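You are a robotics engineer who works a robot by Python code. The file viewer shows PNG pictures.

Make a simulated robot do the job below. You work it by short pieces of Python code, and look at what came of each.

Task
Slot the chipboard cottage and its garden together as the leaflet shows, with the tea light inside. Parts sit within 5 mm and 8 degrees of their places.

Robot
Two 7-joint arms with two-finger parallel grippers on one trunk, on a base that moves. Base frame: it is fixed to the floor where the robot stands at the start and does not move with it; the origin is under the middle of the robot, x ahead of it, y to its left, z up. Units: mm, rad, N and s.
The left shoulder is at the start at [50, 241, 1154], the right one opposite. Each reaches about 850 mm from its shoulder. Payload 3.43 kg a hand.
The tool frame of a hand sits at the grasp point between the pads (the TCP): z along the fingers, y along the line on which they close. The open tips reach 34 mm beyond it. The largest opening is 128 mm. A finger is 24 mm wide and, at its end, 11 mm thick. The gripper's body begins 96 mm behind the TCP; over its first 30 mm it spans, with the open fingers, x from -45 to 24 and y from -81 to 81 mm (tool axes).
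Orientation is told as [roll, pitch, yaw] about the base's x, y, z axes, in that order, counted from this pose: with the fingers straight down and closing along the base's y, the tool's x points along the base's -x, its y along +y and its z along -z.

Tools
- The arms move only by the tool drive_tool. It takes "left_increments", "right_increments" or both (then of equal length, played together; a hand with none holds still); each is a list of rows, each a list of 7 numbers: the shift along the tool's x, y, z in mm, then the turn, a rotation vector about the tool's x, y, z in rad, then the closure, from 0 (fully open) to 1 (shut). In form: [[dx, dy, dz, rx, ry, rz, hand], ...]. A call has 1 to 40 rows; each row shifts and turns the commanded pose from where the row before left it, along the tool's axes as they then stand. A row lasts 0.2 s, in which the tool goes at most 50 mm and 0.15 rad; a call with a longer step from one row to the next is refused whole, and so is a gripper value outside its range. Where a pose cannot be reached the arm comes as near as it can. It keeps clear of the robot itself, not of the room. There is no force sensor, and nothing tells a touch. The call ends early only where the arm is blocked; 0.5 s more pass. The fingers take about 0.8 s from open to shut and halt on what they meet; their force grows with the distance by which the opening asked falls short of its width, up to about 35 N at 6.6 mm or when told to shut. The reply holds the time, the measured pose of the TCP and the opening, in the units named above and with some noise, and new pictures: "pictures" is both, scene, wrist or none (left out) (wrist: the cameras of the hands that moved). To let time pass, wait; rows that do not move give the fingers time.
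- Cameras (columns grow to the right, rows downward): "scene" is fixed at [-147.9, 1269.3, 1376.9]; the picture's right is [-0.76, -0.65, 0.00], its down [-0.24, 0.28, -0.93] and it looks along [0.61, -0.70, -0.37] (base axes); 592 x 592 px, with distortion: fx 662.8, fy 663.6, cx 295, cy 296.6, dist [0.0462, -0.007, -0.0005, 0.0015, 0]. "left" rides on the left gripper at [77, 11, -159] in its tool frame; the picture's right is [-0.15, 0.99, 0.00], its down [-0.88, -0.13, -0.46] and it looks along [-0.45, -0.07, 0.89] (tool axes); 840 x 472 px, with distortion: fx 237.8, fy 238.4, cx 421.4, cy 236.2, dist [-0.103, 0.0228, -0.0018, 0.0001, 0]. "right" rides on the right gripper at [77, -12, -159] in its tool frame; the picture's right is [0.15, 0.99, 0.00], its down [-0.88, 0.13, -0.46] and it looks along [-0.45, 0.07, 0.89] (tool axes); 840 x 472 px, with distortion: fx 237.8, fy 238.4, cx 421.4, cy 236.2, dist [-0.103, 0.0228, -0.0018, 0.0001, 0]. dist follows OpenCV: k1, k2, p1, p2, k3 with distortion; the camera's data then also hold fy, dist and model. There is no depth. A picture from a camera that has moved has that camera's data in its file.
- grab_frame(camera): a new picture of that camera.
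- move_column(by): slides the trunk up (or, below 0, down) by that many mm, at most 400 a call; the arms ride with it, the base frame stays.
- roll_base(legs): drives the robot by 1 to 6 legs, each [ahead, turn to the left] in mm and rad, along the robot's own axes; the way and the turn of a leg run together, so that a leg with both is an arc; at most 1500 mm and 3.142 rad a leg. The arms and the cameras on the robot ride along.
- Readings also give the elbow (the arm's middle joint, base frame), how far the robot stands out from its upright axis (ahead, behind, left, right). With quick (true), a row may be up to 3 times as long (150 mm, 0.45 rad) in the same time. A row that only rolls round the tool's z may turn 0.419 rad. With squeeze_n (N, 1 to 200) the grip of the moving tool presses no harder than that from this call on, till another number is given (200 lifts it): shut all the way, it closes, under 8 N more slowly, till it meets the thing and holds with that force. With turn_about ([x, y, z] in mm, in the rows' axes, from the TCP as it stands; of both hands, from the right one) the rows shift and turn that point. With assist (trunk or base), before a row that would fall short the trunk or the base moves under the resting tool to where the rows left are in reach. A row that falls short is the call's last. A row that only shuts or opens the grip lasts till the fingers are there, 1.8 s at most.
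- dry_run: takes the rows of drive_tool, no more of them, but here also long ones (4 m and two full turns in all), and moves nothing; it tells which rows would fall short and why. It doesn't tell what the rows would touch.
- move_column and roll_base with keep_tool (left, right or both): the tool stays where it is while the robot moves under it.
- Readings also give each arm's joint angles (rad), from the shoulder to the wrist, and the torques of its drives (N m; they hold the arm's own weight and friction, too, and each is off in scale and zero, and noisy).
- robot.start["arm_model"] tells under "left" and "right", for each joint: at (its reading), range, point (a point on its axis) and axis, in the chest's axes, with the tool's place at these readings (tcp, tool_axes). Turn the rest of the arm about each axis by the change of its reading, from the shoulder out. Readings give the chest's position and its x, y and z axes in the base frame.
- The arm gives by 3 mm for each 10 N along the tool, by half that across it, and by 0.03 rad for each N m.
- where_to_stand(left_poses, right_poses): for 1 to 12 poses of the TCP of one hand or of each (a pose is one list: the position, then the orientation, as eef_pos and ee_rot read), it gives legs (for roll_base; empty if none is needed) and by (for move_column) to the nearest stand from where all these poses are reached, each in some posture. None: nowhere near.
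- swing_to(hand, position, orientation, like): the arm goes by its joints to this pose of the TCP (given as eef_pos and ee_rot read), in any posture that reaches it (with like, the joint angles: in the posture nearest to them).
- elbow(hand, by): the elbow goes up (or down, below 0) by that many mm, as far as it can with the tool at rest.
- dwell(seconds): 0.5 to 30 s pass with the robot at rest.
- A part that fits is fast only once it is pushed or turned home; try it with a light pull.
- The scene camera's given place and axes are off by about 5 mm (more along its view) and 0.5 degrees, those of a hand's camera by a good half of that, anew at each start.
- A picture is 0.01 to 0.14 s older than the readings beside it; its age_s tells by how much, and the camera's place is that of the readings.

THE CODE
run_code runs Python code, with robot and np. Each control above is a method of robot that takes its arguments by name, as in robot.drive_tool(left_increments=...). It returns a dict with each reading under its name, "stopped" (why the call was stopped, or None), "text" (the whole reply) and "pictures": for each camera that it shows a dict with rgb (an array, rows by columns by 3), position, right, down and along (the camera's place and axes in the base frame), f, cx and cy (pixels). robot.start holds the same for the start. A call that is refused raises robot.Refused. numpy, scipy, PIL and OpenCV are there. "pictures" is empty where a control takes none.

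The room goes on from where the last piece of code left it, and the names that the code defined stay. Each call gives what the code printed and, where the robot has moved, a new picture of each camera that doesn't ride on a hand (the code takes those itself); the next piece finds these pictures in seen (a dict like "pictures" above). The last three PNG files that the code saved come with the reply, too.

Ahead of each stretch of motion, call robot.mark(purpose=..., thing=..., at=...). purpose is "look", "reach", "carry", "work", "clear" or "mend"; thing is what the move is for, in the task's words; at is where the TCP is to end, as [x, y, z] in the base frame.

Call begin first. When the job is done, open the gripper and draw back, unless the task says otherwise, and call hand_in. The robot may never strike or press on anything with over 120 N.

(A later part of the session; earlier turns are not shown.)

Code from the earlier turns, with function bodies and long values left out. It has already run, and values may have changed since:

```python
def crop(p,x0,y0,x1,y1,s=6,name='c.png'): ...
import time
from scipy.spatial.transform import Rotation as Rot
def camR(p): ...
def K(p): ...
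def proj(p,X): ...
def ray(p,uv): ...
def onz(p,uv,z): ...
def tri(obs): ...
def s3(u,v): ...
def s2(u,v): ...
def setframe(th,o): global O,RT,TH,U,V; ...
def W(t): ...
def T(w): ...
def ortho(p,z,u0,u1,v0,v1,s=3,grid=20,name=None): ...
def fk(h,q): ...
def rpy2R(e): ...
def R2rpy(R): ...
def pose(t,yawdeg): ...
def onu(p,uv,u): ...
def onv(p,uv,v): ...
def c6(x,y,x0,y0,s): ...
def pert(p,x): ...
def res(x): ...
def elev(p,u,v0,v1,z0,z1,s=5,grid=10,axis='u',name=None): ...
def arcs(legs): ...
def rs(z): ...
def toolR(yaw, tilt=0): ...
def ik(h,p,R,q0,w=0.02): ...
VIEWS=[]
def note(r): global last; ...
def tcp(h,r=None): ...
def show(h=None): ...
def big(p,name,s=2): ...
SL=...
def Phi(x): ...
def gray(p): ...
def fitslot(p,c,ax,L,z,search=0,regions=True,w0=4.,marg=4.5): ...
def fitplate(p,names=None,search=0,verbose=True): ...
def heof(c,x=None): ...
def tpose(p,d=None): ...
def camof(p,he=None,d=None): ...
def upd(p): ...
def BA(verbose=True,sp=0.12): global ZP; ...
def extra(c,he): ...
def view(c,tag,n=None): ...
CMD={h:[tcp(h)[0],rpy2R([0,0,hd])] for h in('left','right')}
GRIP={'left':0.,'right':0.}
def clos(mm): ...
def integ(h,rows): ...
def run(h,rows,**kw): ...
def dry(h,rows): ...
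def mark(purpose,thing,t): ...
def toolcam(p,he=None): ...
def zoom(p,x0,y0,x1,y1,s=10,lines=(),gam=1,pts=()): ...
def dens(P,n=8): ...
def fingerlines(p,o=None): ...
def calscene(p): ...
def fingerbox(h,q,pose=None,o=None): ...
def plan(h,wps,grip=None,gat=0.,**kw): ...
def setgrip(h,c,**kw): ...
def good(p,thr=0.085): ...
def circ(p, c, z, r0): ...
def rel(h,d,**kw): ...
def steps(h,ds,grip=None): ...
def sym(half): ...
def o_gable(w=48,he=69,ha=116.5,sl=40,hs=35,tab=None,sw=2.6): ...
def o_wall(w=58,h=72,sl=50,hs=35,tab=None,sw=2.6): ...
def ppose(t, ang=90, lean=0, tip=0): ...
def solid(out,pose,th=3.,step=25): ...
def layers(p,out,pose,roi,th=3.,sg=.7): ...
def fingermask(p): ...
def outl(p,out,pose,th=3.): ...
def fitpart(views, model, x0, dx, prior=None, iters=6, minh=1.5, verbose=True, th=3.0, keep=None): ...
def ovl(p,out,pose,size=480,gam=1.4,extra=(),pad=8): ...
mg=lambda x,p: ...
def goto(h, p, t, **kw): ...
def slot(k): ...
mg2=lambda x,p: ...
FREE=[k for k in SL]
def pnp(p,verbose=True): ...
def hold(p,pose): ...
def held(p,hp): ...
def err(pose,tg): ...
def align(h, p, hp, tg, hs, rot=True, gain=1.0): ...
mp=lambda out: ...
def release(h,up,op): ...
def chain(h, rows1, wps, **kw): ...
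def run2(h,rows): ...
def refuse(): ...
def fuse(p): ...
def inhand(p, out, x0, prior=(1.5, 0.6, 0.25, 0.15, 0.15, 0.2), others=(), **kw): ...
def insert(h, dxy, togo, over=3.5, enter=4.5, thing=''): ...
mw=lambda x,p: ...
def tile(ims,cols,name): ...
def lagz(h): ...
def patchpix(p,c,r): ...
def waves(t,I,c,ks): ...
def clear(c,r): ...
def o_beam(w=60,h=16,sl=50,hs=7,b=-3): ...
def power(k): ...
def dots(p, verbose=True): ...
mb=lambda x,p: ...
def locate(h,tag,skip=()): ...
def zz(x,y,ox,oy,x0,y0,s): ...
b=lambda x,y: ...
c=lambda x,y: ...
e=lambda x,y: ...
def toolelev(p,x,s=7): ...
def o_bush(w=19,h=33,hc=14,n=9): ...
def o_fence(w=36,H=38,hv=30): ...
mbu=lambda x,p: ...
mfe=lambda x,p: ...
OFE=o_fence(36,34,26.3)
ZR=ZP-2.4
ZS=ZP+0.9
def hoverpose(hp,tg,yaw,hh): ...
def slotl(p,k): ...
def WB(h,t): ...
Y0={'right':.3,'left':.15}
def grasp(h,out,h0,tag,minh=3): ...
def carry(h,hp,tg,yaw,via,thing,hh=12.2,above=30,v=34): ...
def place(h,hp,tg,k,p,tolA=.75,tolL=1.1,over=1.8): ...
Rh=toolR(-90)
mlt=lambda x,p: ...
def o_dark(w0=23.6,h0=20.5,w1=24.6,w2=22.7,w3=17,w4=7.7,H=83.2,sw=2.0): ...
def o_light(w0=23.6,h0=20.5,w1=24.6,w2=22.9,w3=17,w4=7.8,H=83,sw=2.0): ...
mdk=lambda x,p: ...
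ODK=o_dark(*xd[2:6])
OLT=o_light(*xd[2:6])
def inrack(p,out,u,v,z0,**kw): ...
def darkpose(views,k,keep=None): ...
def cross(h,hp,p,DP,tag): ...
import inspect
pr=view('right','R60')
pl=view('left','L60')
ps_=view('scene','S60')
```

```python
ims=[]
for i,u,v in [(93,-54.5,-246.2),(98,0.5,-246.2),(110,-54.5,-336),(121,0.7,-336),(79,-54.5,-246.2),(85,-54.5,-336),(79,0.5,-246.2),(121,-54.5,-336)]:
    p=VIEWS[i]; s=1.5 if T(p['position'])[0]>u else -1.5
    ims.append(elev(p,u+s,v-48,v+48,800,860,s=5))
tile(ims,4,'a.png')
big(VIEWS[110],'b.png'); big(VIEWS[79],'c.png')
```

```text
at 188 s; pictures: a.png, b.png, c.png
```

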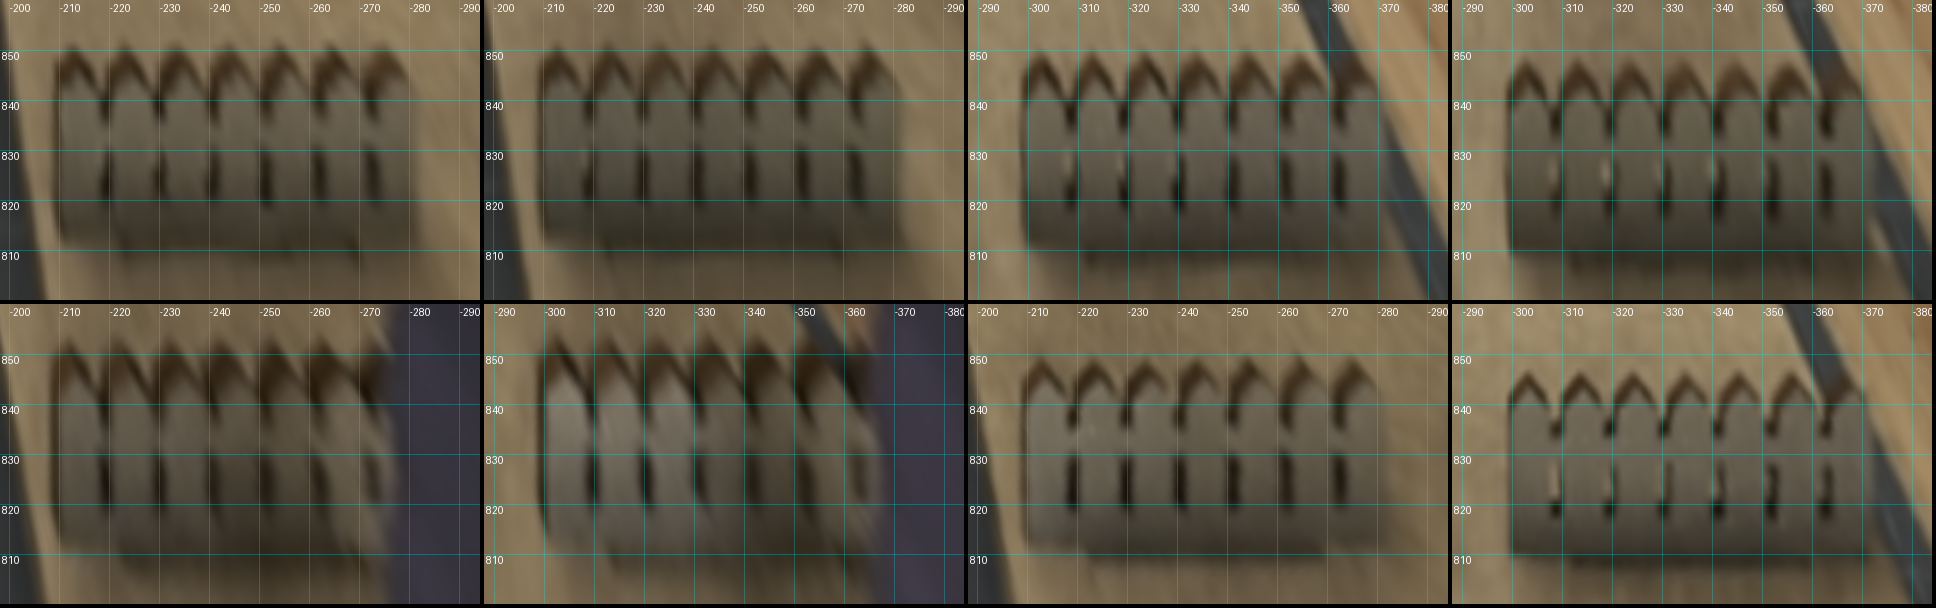

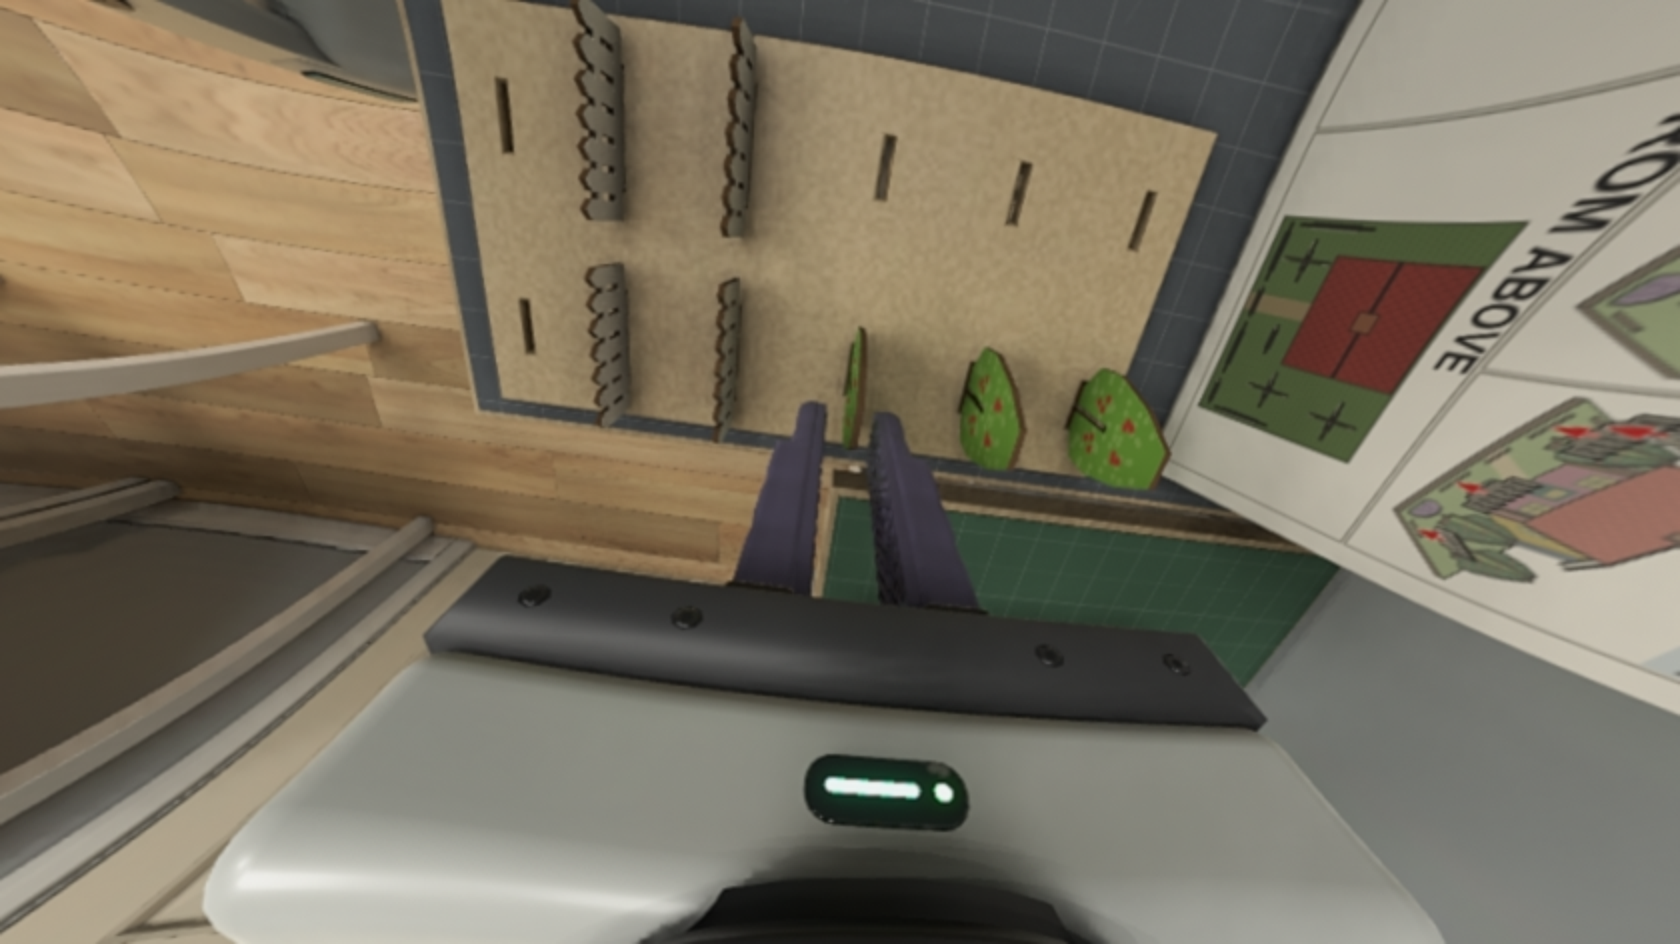

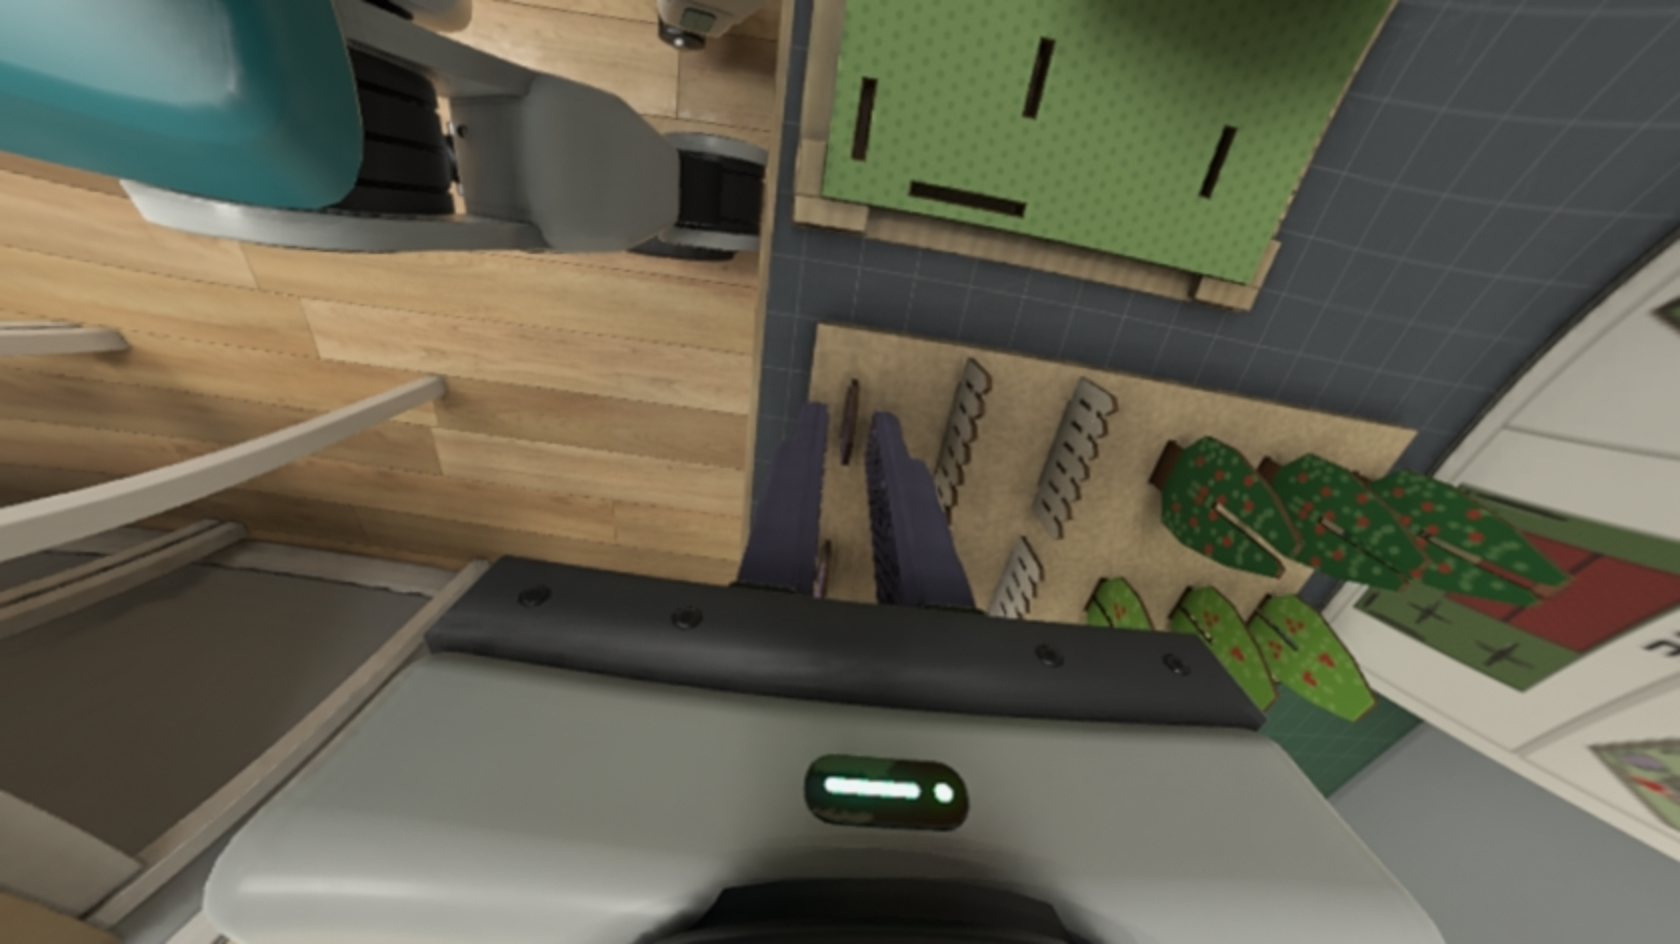

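```python
def o_fence2(w=36,H=34,hs=29,g=2.,hn=22):
    pw=(2*w-6*g)/7; pts=[[w,0]]
    for i in range(3):
        a=w-i*(pw+g); pts+=[[a,hs],[a-pw/2,H],[a-pw,hs],[a-pw,hn],[a-pw-g,hn]]
    a=w-3*(pw+g); pts+=[[a,hs],[.01,H]]
    return sym(pts)
ims=[]
for i,u,v in [(93,-54.5,-246.2),(98,0.5,-246.2),(110,-54.5,-336),(121,0.7,-336),(79,0.5,-246.2),(121,-54.5,-336),(105,0.5,-246.2),(110,-54.5,-246.2)]:
    p=VIEWS[i]
    m=lambda x,p:(o_fence2(*x[5:]),ppose([x[0],x[1],ZR],x[2],x[3]/100,x[4]/100))
    x,sd=fitpart([p],m,[u,v+.7,90,0,0,36,34,29,2,22],[.3]*10,prior=[1,1.5,.5,.3,.1,.7,1,1.5,.5,2],iters=10,minh=3)
    ims.append(ovl(p,*m(x,p)))
tile(ims,8,'a.png')
```

```text
fit [-55.187, -246.617, 89.909, -0.648, -0.084, 36.271, 31.293, 26.683, 2.626, 21.681] sd [0.108, 0.072, 0.043, 0.177, 0.087, 0.046, 0.205, 0.199, 0.052, 0.227] step [-0.31, -0.31, 0.02, -0.31, -0.0, 0.13, -0.83, -0.91, -0.04, -0.85] [(55, 0.944)]
fit [-0.512, -246.665, 90.242, 0.362, 0.223, 36.267, 31.481, 26.63, 2.431, 20.554] sd [0.089, 0.059, 0.042, 0.142, 0.085, 0.04, 0.154, 0.157, 0.043, 0.209] step [-0.19, -0.2, 0.01, -0.21, 0.08, 0.09, -0.45, -0.5, -0.02, -0.57] [(54, 0.955)]
fit [-53.833, -335.063, 90.058, -0.456, -0.06, 35.884, 32.83, 28.186, 2.66, 23.158] sd [0.117, 0.059, 0.051, 0.221, 0.092, 0.05, 0.165, 0.172, 0.052, 0.224] step [0.04, -0.13, 0.03, -0.83, 0.09, 0.03, -0.47, -0.39, 0.0, -0.27] [(59, 0.88)]
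fit [2.8, -334.548, 90.235, 0.319, 0.114, 35.514, 34.638, 29.886, 2.507, 24.812] sd [0.094, 0.058, 0.058, 0.195, 0.09, 0.049, 0.157, 0.156, 0.054, 0.194] step [-0.06, 0.01, 0.05, 0.17, -0.0, 0.01, 0.03, -0.09, -0.05, 0.02] [(63, 0.906)]
fit [1.291, -246.253, 89.928, -0.033, -0.02, 36.148, 32.001, 27.153, 2.674, 21.424] sd [0.103, 0.069, 0.044, 0.143, 0.08, 0.04, 0.16, 0.158, 0.043, 0.187] step [0.24, -0.17, 0.01, 0.28, -0.14, 0.1, -0.51, -0.51, -0.02, -0.58] [(65, 0.943)]
fit [-53.051, -334.096, 89.912, 0.086, -0.033, 35.318, 36.672, 31.916, 2.452, 23.107] sd [0.21, 0.089, 0.11, 0.274, 0.095, 0.093, 0.245, 0.284, 0.123, 0.502] step [0.01, 0.03, 0.07, 0.09, -0.03, -0.07, 0.05, 0.04, -0.0, -0.06] [(83, 0.641)]
fit [-0.635, -246.454, 90.144, -0.426, -0.074, 36.04, 31.564, 27.064, 2.932, 21.868] sd [0.092, 0.048, 0.049, 0.147, 0.077, 0.036, 0.131, 0.127, 0.034, 0.129] step [0.1, 0.14, -0.08, 0.31, -0.18, -0.08, 0.22, 0.35, 0.08, 0.28] [(65, 0.948)]
fit [-55.063, -244.795, 89.855, -1.008, -0.036, 36.431, 30.158, 25.212, 2.8, 20.441] sd [0.072, 0.026, 0.03, 0.139, 0.075, 0.027, 0.126, 0.128, 0.024, 0.134] step [-0.13, -0.05, 0.05, 0.06, 0.29, 0.08, -0.21, -0.26, -0.04, -0.29] [(82, 0.959)]
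at 188 s; pictures: a.png
```

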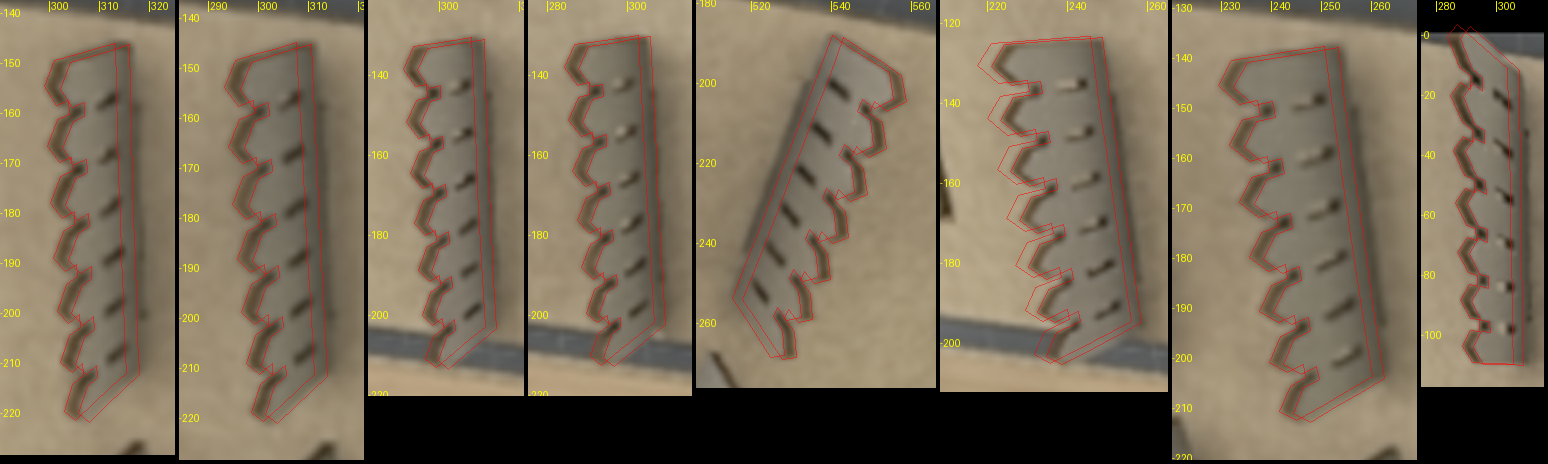

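```python
OFE=o_fence2(36,33.2,28.4,2.65,22.8)
print(OLT[:len(OLT)//2].round(1).tolist()); print(ODK[:len(ODK)//2].round(1).tolist())
def dry(h,wps):
    rows=[]; pc,Rc=CMD[h]
    for pn,Rn in wps:
        rows.append([*map(float,Rc.T@(pn-pc)),*map(float,Rot.from_matrix(Rc.T@Rn).as_rotvec()),float(GRIP[h])]); pc,Rc=pn,Rn
    r=robot.dry_run(**{h+'_increments':rows}); print(r['text'][:600])
R0=toolR(0)
dry('right',[(W([41,-116,960]),R0),(W([0.5,-228,910]),Rh),(W([0.5,-228,862]),Rh),(W([0.5,-228,930]),Rh),(W([-110,-100,972]),Rh),(W([-120,80,972]),Rh),(W([-118,80,863]),Rh),(W([-118,80,940]),Rh)])
dry('right',[(W([41,-116,960]),R0),(W([-54,-256,910]),Rh),(W([-54,-256,862]),Rh),(W([-54,-256,930]),Rh),(W([-110,-100,972]),Rh),(W([-110,30,972]),toolR(-45)),(W([-63,96,972]),R0),(W([-63,96,865]),R0)])
dry('right',[(W([41,-116,960]),R0),(W([-54,-336,910]),Rh),(W([-54,-336,862]),Rh),(W([-54,-336,930]),Rh),(W([-78,-148,920]),R0),(W([-78,-148,862]),R0),(W([-78,-148,920]),R0),(W([-118,-64,920]),Rh),(W([-118,-64,862]),Rh)])
```

```text
[[2.0, 43.0], [2.0, 5.0], [3.5, 0.0], [11.0, 0.0], [11.0, 10.0], [23.5, 18.6], [24.8, 33.0], [22.8, 45.0], [17.0, 65.0], [7.8, 83.0]]
[[12.5, 0.0], [12.5, 12.0], [23.5, 18.6], [24.8, 33.0], [22.8, 45.0], [17.0, 65.0], [7.7, 83.2], [3.5, 83.2], [2.0, 78.2], [2.0, 43.0]]
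every row is in reach
every row is in reach
every row is in reach
at 188 s; pictures: scene
```

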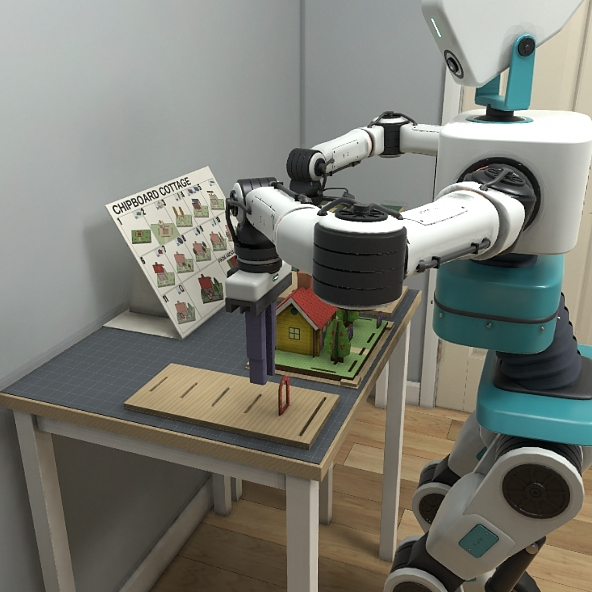

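```python
mark('clear','tree',[41,-116,950]); run('right',release('right',0.8,16))
mark('reach','fence',[0.4,-228.2,ZR+49])
c=T(CMD['right'][0])
rows=plan('right',[(W([c[0],c[1],958]),CMD['right'][1]),(WB('right',[0.4,-228.2,935]),Rh),(WB('right',[0.4,-228.2,ZR+49]),Rh)],v=36,w=.14,blend=30,vend=6,grip=clos(18),gat=.35)
print(len(rows)); run('right',rows); time.sleep(.3)
p=view('right','at f3 open'); big(p,'a.png')
ps,h0=inrack(p,OFE,0.4,-246.2,ZR); ovl(p,OFE,ps,size=700).save('b.png')
```

```text
meas-cmd [-1.02 -1.79  0.32] rot mrad [-2.  -3.  -0.6]
right T [  40.5 -117.1  899.4] rpy [-0.11 -0.17 -0.03] open 16.2 q [ 1.57  0.53 -1.64  1.83 -1.6   1.5  -1.83] tq [11.81  0.96  7.78  0.48  0.12 -0.26  0.  ]
t 188.5 stopped None
17
  meas-cmd [-0.75 -0.85 -0.45] rot mrad [ 2.  -0.  -0.8]
right T [   0.55 -228.45  860.1 ] rpy [  0.     0.11 -90.05] open 18.2 q [ 1.56  0.92 -1.75  2.09 -1.67  1.41 -0.38] tq [ 9.37  0.4   7.18  1.28  0.04 -0.41 -0.01]
t 192.4 stopped None
fit [1.099, -246.025, 811.832, 90.36, -0.303, -0.003] sd [0.038, 0.072, 0.049, 0.051, 0.153, 0.049] step [0.04, -0.03, -0.01, -0.01, -0.17, 0.02] [(47, 0.911)]
 tcp [   0.25 -228.7   860.28] in hand [-17.41   0.9   48.41]
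at 192 s; pictures: scene, a.png, b.png
```

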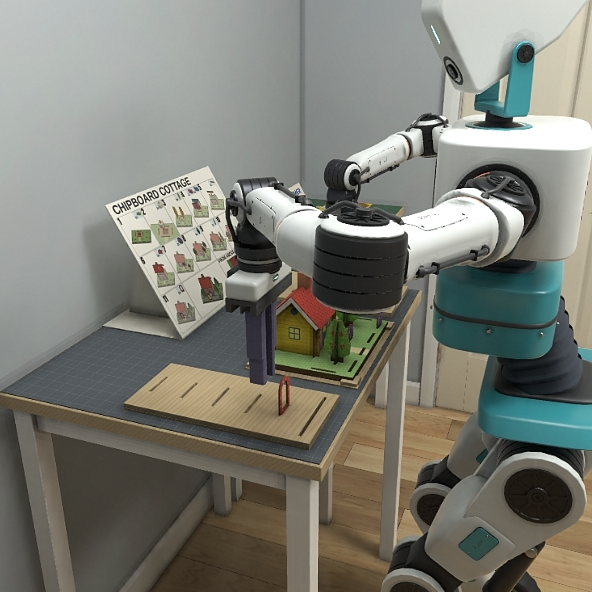

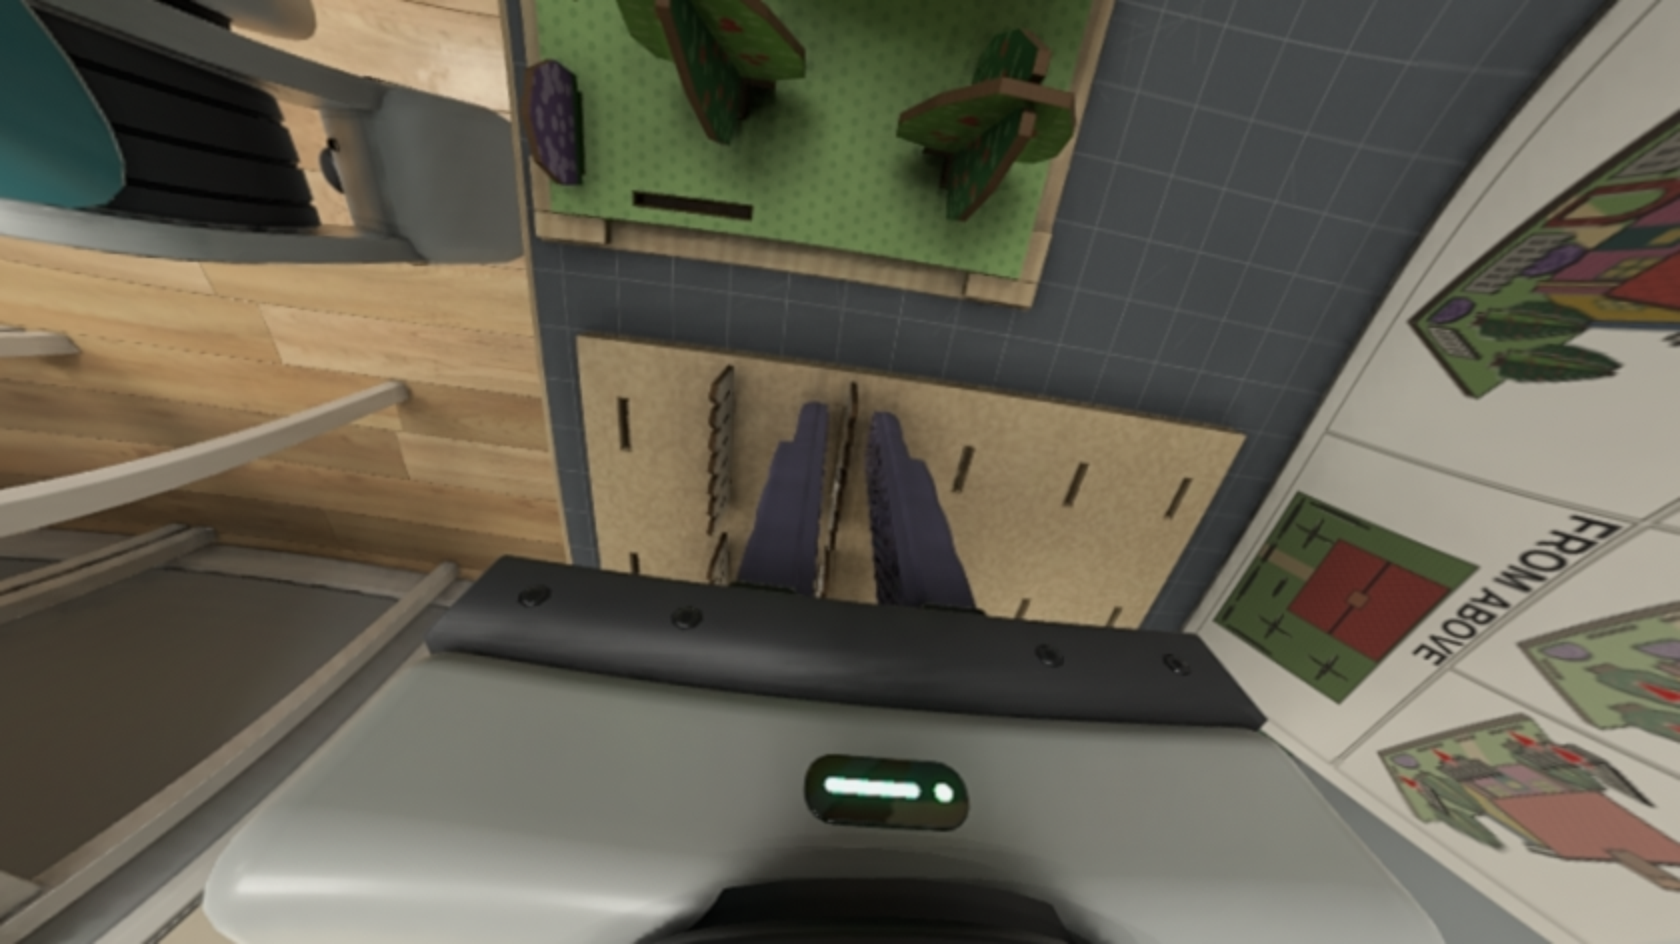

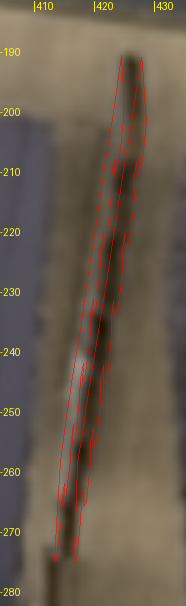

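```python
print(Y0)
HP=grasp('right',OFE,h0,'f3'); p=VIEWS[-1]; print(HP[0])
ovl(p,OFE,held(p,HP),size=700).save('a.png')
```

```text
{'right': 0.3, 'left': 0.15}
  meas-cmd [-0.5  -1.05 -0.55] rot mrad [ 2.  -0.  -0.8]
right T [   0.8  -228.65  860.  ] rpy [  0.     0.11 -90.05] open 1.6 q [ 1.56  0.92 -1.75  2.09 -1.67  1.41 -0.38] tq [ 9.46 -0.27  6.65  0.92  0.24 -0.17  0.01]
t 192.9 stopped None
fit [-17.245, 0.392, 48.458, -0.009, -0.015, 0.045] sd [0.14, 0.075, 0.196, 0.099, 0.099, 0.142] step [-0.0, -0.02, 0.0, -0.0, -0.0, 0.05] [(6, 0.933)]
[-17.25   0.39  48.46]
at 193 s; pictures: scene, a.png
```

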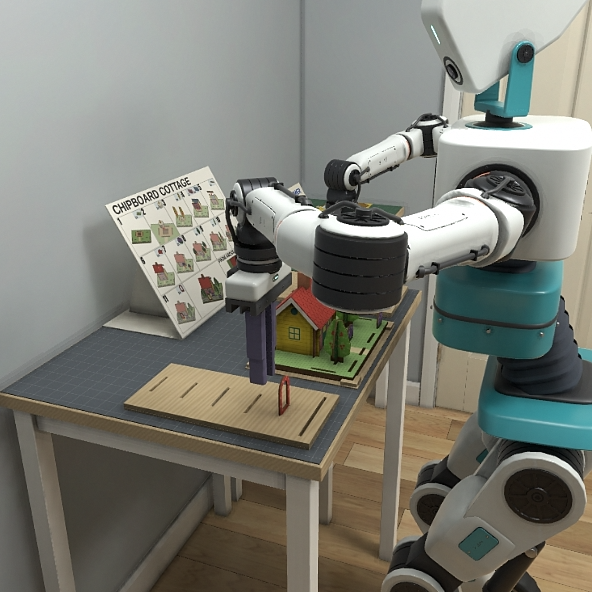

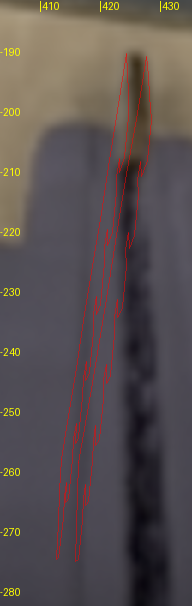

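```python
k='fFL'; TG=ppose([*slot(k)[:2],ZS],-89.97)
ph,_=hoverpose(HP,TG,-90,12.2); print(T(ph)); err((TG[0],Rh@HP[1]),TG)
e_=carry('right',HP,TG,-90,[(CMD['right'][0]+[0,0,68],Rh),(W([-120,-175,942]),Rh),(W([-120,T(ph)[1]+.6,942]),Rh)],'fence',above=22)
p=locate('right','f3 hover',[k]); big(p,'a.png'); err(held(p,HP),TG)
pl=locate('left','f3 hover',[k]); 
ovl(pl,OFE,held(p,HP),size=700,pad=20).save('b.png')
```

```text
[-118.42   79.29  875.81]
 to go [0. 0. 0.] mrad [0.15 0.09 0.97]
  meas-cmd [-2.48  0.54  0.09] rot mrad [ 2.  -0.  -0.8]
right T [-120.     80.43  875.6 ] rpy [  0.     0.11 -90.05] open 1.6 q [ 1.61 -0.12 -1.73  1.81 -1.57  1.4   0.37] tq [ 9.25  0.04  7.43  0.68  0.02 -0.4   0.06]
t 196.9 stopped None
 pnp right 10 d [ 0.82 -0.85  0.42 -0.06 -0.17 -0.26] rms 0.053
 to go [  0.36  -0.05 -12.34] mrad [-1.09  0.22  1.9 ]
 pnp left 12 d [ 0.39 -0.61  0.12 -0.18 -0.05 -0.04] rms 0.076
at 197 s; pictures: scene, a.png, b.png
```

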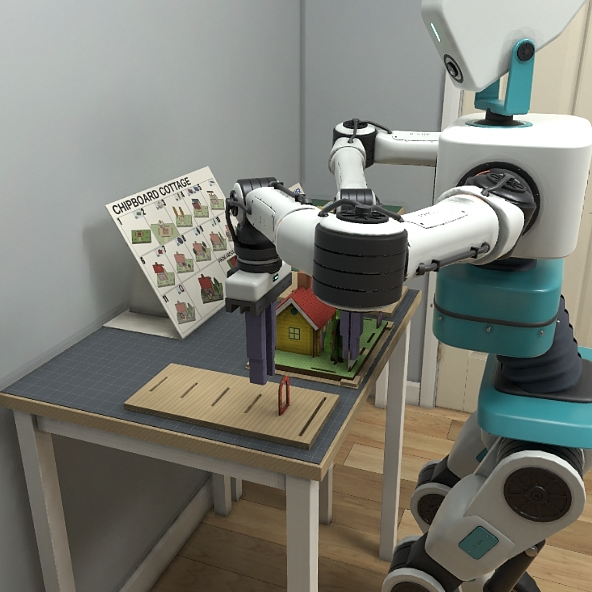

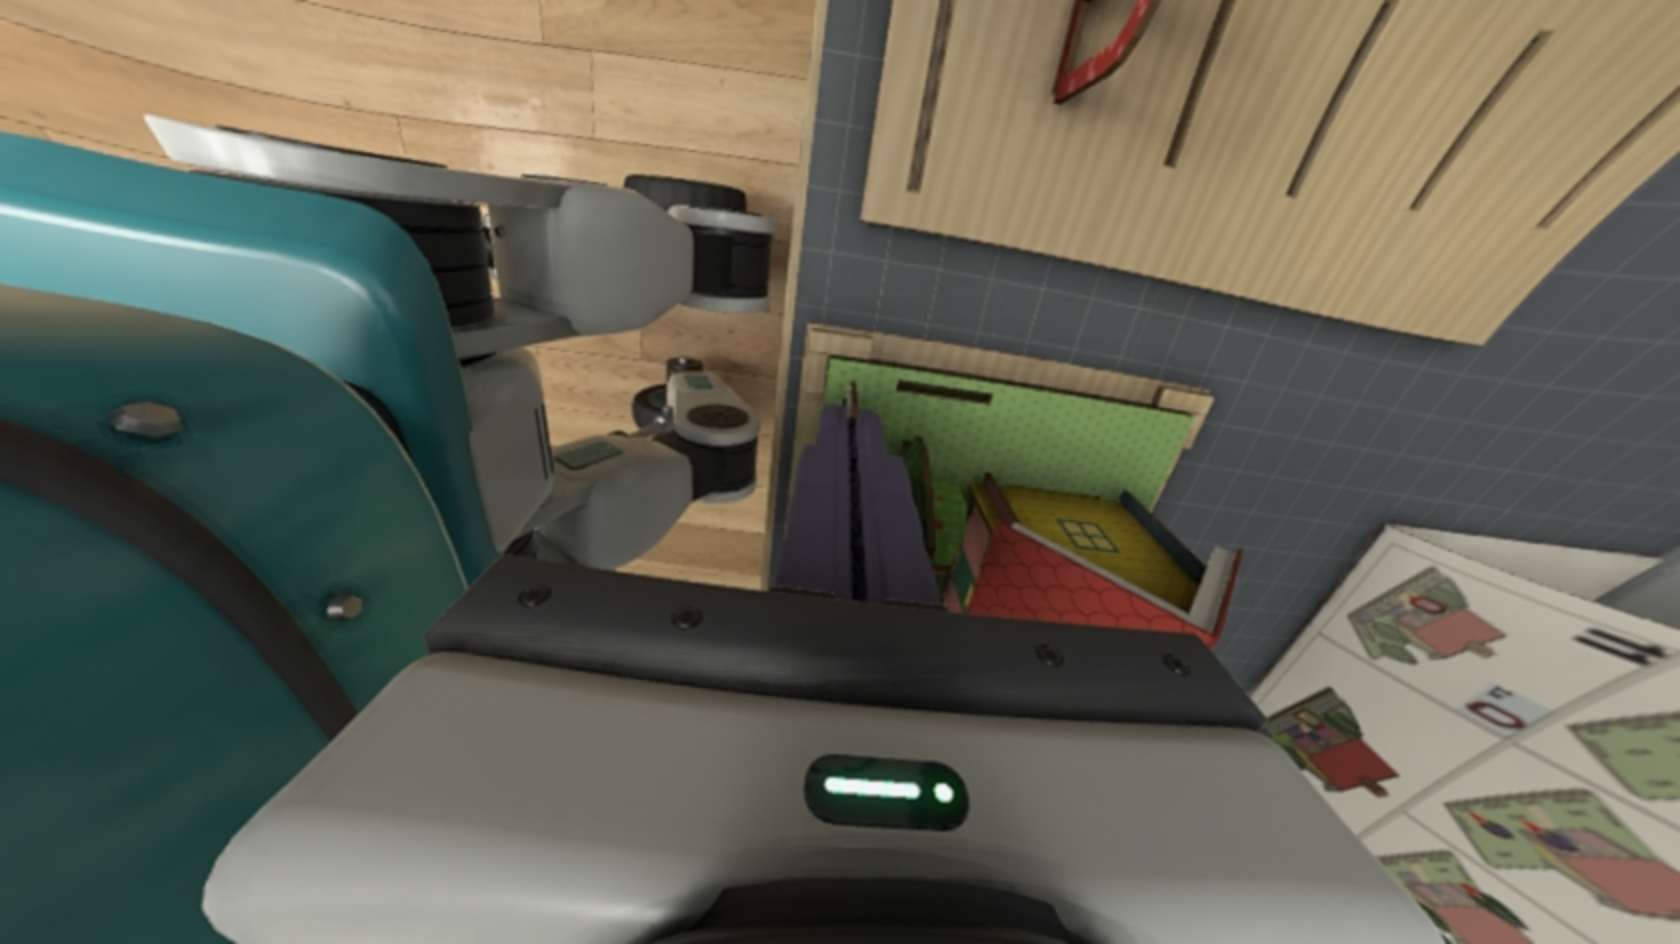

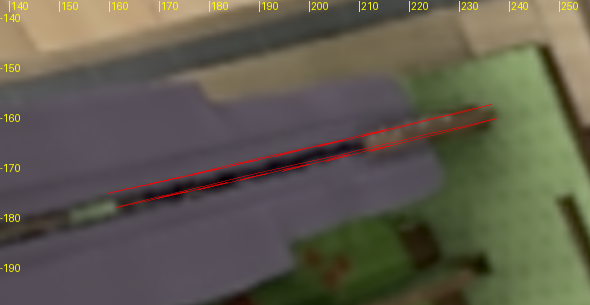

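```python
mark('work','fence',e_); q=place('right',HP,TG,k,p); print(q is not None)
pl=locate('left','f3 in',[k]); ovl(pl,OFE,TG,size=700,pad=20).save('b.png')
```

```text
to go [  0.36  -0.05 -12.34] mrad [-1.09  0.22  1.9 ]
  meas-cmd [-0.46 -1.27  0.04] rot mrad [ 1.  -2.  -0.8]
right T [-117.78   78.59  867.7 ] rpy [  0.11   0.06 -90.05] open 1.6 q [ 1.6  -0.12 -1.75  1.81 -1.58  1.39  0.37] tq [ 9.02  0.2   7.73  0.91  0.32 -0.44 -0.03]
t 198.0 stopped None
 lag 0.0 (was 0.1) dtq -0.23
  meas-cmd [-0.   -2.39  1.64] rot mrad [ 2.  -0.  -0.8]
right T [-117.33   77.47  863.  ] rpy [  0.     0.11 -90.05] open 1.6 q [ 1.59 -0.12 -1.76  1.81 -1.59  1.38  0.37] tq [ 8.21 -0.7   6.47  0.01  0.08 -0.49 -0.01]
t 198.8 stopped None
 pnp right 10 d [-0.77  0.42 -0.28  0.04  0.05  0.08] rms 0.073
 to go [-0.27  0.45  0.92] mrad [-1.03 -0.28  1.71]
True
 pnp left 11 d [ 0.15 -0.41  0.21 -0.19 -0.1  -0.06] rms 0.069
at 199 s; pictures: scene, b.png
```

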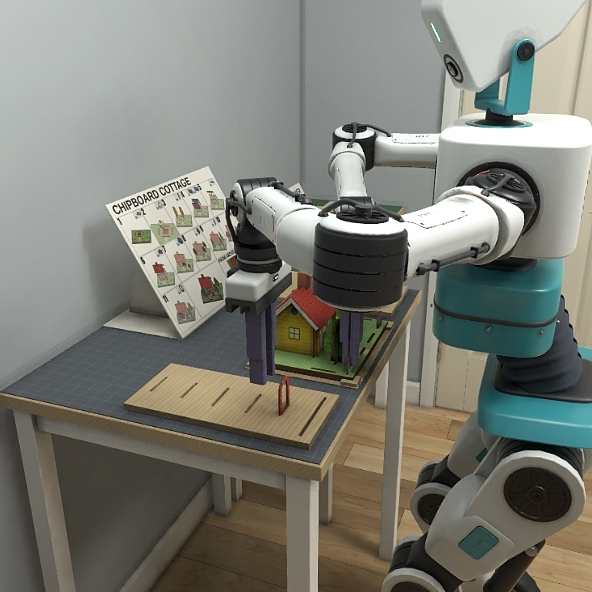

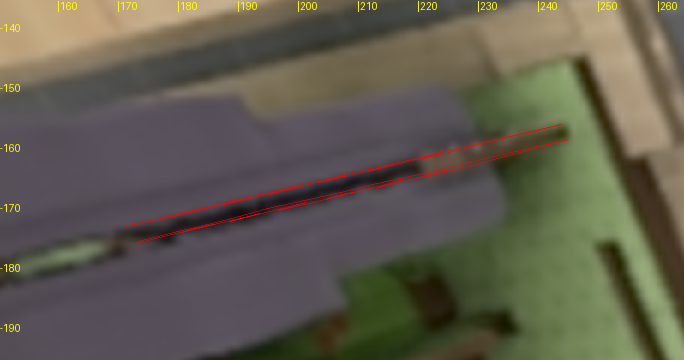

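```python
FREE.remove('fFL')
mark('clear','fence',[-118,79,945]); run('right',release('right',1.2,12))
mark('reach','fence',[-54.3,-256.2,ZR+52])
c=T(CMD['right'][0])
rows=plan('right',[(W([c[0]-1,c[1],952]),Rh),(W([-118,-120,950]),Rh),(WB('right',[-54.3,-256.2,930]),Rh),(WB('right',[-54.3,-256.2,ZR+52]),Rh)],v=38,w=.14,blend=30,vend=6,grip=clos(18),gat=.4)
print(len(rows)); run('right',rows); time.sleep(.3)
p=view('right','at f1 open'); big(p,'a.png')
ps,h0=inrack(p,OFE,-54.3,-246.2,ZR); 
pl=locate('left','fFL alone'); 
tile([ovl(p,OFE,ps,size=600),ovl(pl,OFE,TG,size=700,pad=20)],2,'b.png')
```

```text
meas-cmd [-0.1  -2.36  0.34] rot mrad [ 2.  -0.  -0.8]
right T [-117.42   77.5   862.9 ] rpy [  0.     0.11 -90.05] open 11.5 q [ 1.59 -0.13 -1.76  1.81 -1.59  1.38  0.37] tq [ 9.55  0.62  7.66  0.54  0.05 -0.29 -0.01]
t 199.7 stopped None
16
  meas-cmd [-1.77 -0.41  0.15] rot mrad [-3.   1.  -2.8]
right T [ -55.17 -256.01  863.7 ] rpy [ -0.06  -0.17 -90.16] open 17.8 q [ 1.58  1.09 -1.76  2.3  -1.7   1.43 -0.34] tq [ 7.53  0.44  6.26  1.28  0.   -0.37  0.02]
t 203.4 stopped None
fit [-55.158, -246.045, 811.86, 90.009, 0.217, 0.001] sd [0.06, 0.06, 0.05, 0.05, 0.213, 0.05] step [-0.02, -0.03, -0.01, -0.0, 0.11, 0.01] [(49, 0.855)]
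 tcp [ -55.03 -256.18  863.65] in hand [10.27 -0.06 51.76]
 pnp left 17 d [ 0.06 -0.19  0.55 -0.66  0.05 -0.36] rms 0.076
at 203 s; pictures: scene, a.png, b.png
```

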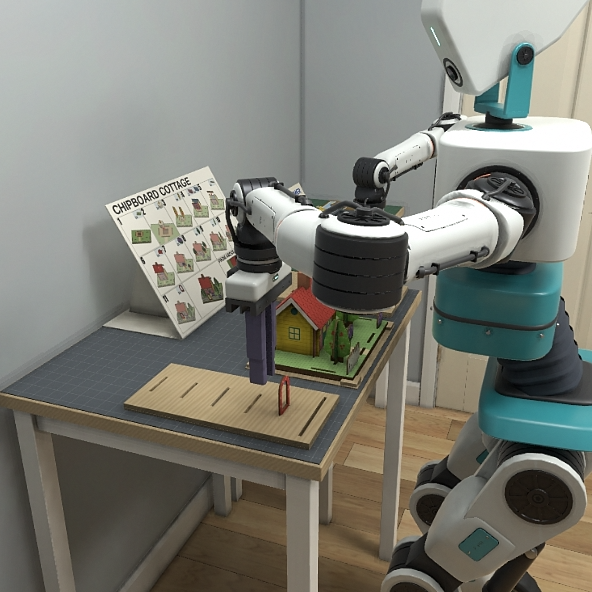

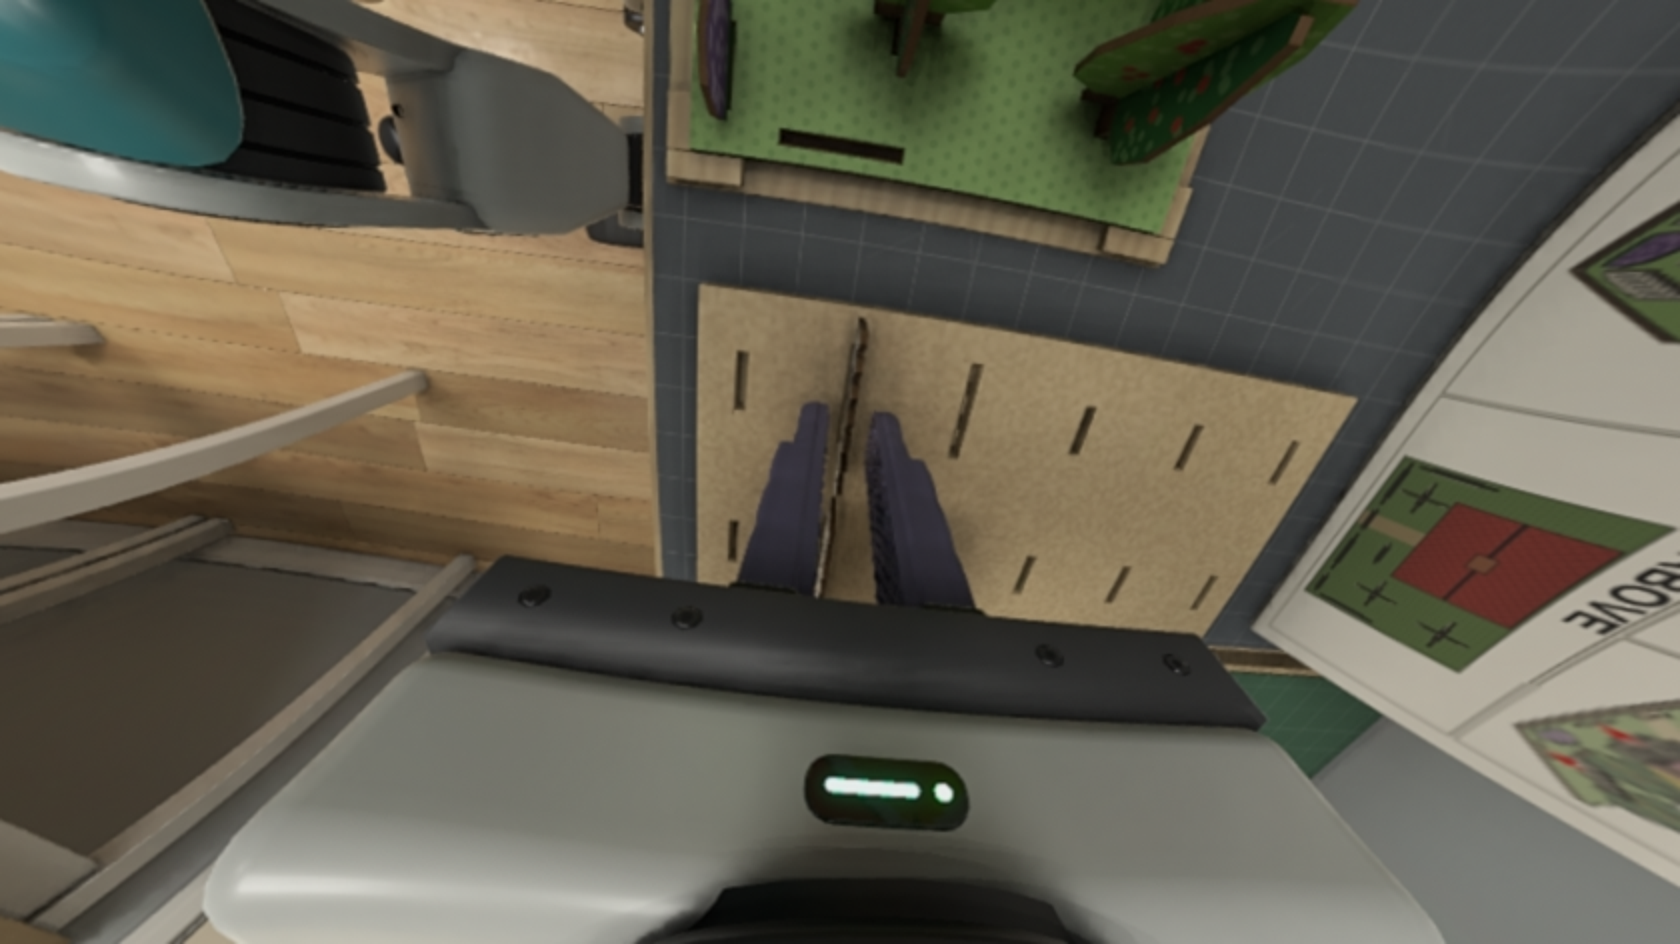

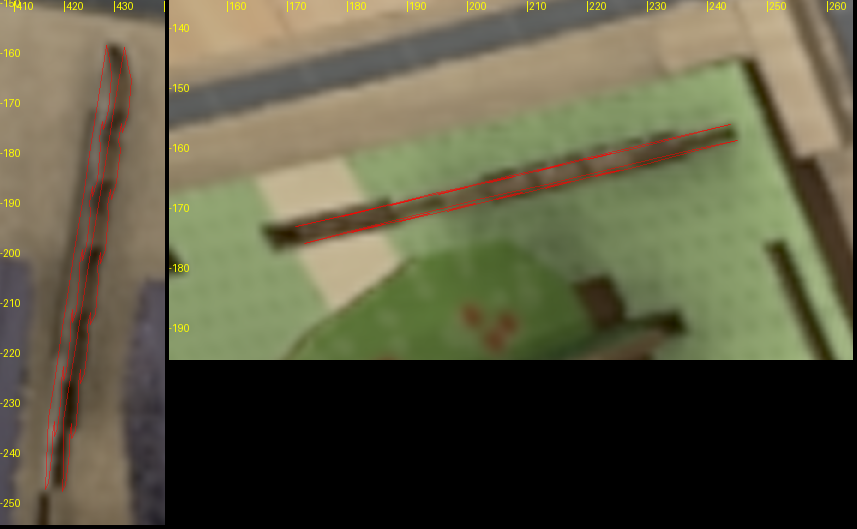

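```python
HP=grasp('right',OFE,h0,'f1'); print(HP[0])
k='fL'; TG=ppose([*slot(k)[:2],ZS],0.03); R0=toolR(0)
ph,_=hoverpose(HP,TG,0,12.2); t=T(ph); print(t); dp,dr=err((TG[0],R0@HP[1]),TG)
assert np.abs(dr).max()<.02 and abs(t[0]+63)<2
via=[(CMD['right'][0]+[0,0,55],Rh),(W([-88,-175,976]),toolR(-72)),(W([-88,50,976]),toolR(-5)),(W([t[0]+.9,t[1]+2,976]),R0)]
e_=carry('right',HP,TG,0,via,'fence',above=25)
p=locate('right','f1 hover',[k]); big(p,'a.png'); err(held(p,HP),TG)
pl=locate('left','f1 hover',[k]); 
ovl(pl,OFE,held(p,HP),size=700,pad=20).save('b.png')
```

```text
meas-cmd [-1.9  -0.47  0.05] rot mrad [-1.   1.  -2.8]
right T [ -55.3  -256.07  863.6 ] rpy [ -0.06  -0.06 -90.16] open 2.0 q [ 1.57  1.09 -1.76  2.3  -1.7   1.43 -0.34] tq [ 7.84 -0.02  6.35  0.98  0.01 -0.31 -0.05]
t 203.9 stopped None
fit [10.584, 0.389, 51.818, 0.117, 0.016, -0.031] sd [0.066, 0.054, 0.194, 0.091, 0.098, 0.136] step [-0.0, -0.0, 0.01, 0.0, -0.01, 0.0] [(24, 0.845)]
[10.58  0.39 51.82]
[-62.47  95.79 879.17]
 to go [0. 0. 0.] mrad [ 1.17 -0.16  0.22]
  meas-cmd [-0.73 -0.24 -0.97] rot mrad [0.   0.   0.41]
right T [-62.3   96.15 877.9 ] rpy [0.   0.   0.02] open 2.0 q [ 1.57 -0.13 -1.69  1.61 -1.58  1.45 -1.4 ] tq [10.69  0.58  7.55  0.99  0.01 -0.31  0.06]
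t 208.4 stopped None
 pnp right 11 d [ 0.04 -0.26 -0.04  0.05  0.07 -0.13] rms 0.079
 to go [  0.21   0.25 -11.61] mrad [ 0.43 -0.58 -0.1 ]
 pnp left 9 d [-0.05 -0.35  0.53 -0.59  0.01 -0.02] rms 0.059
at 208 s; pictures: scene, a.png, b.png
```

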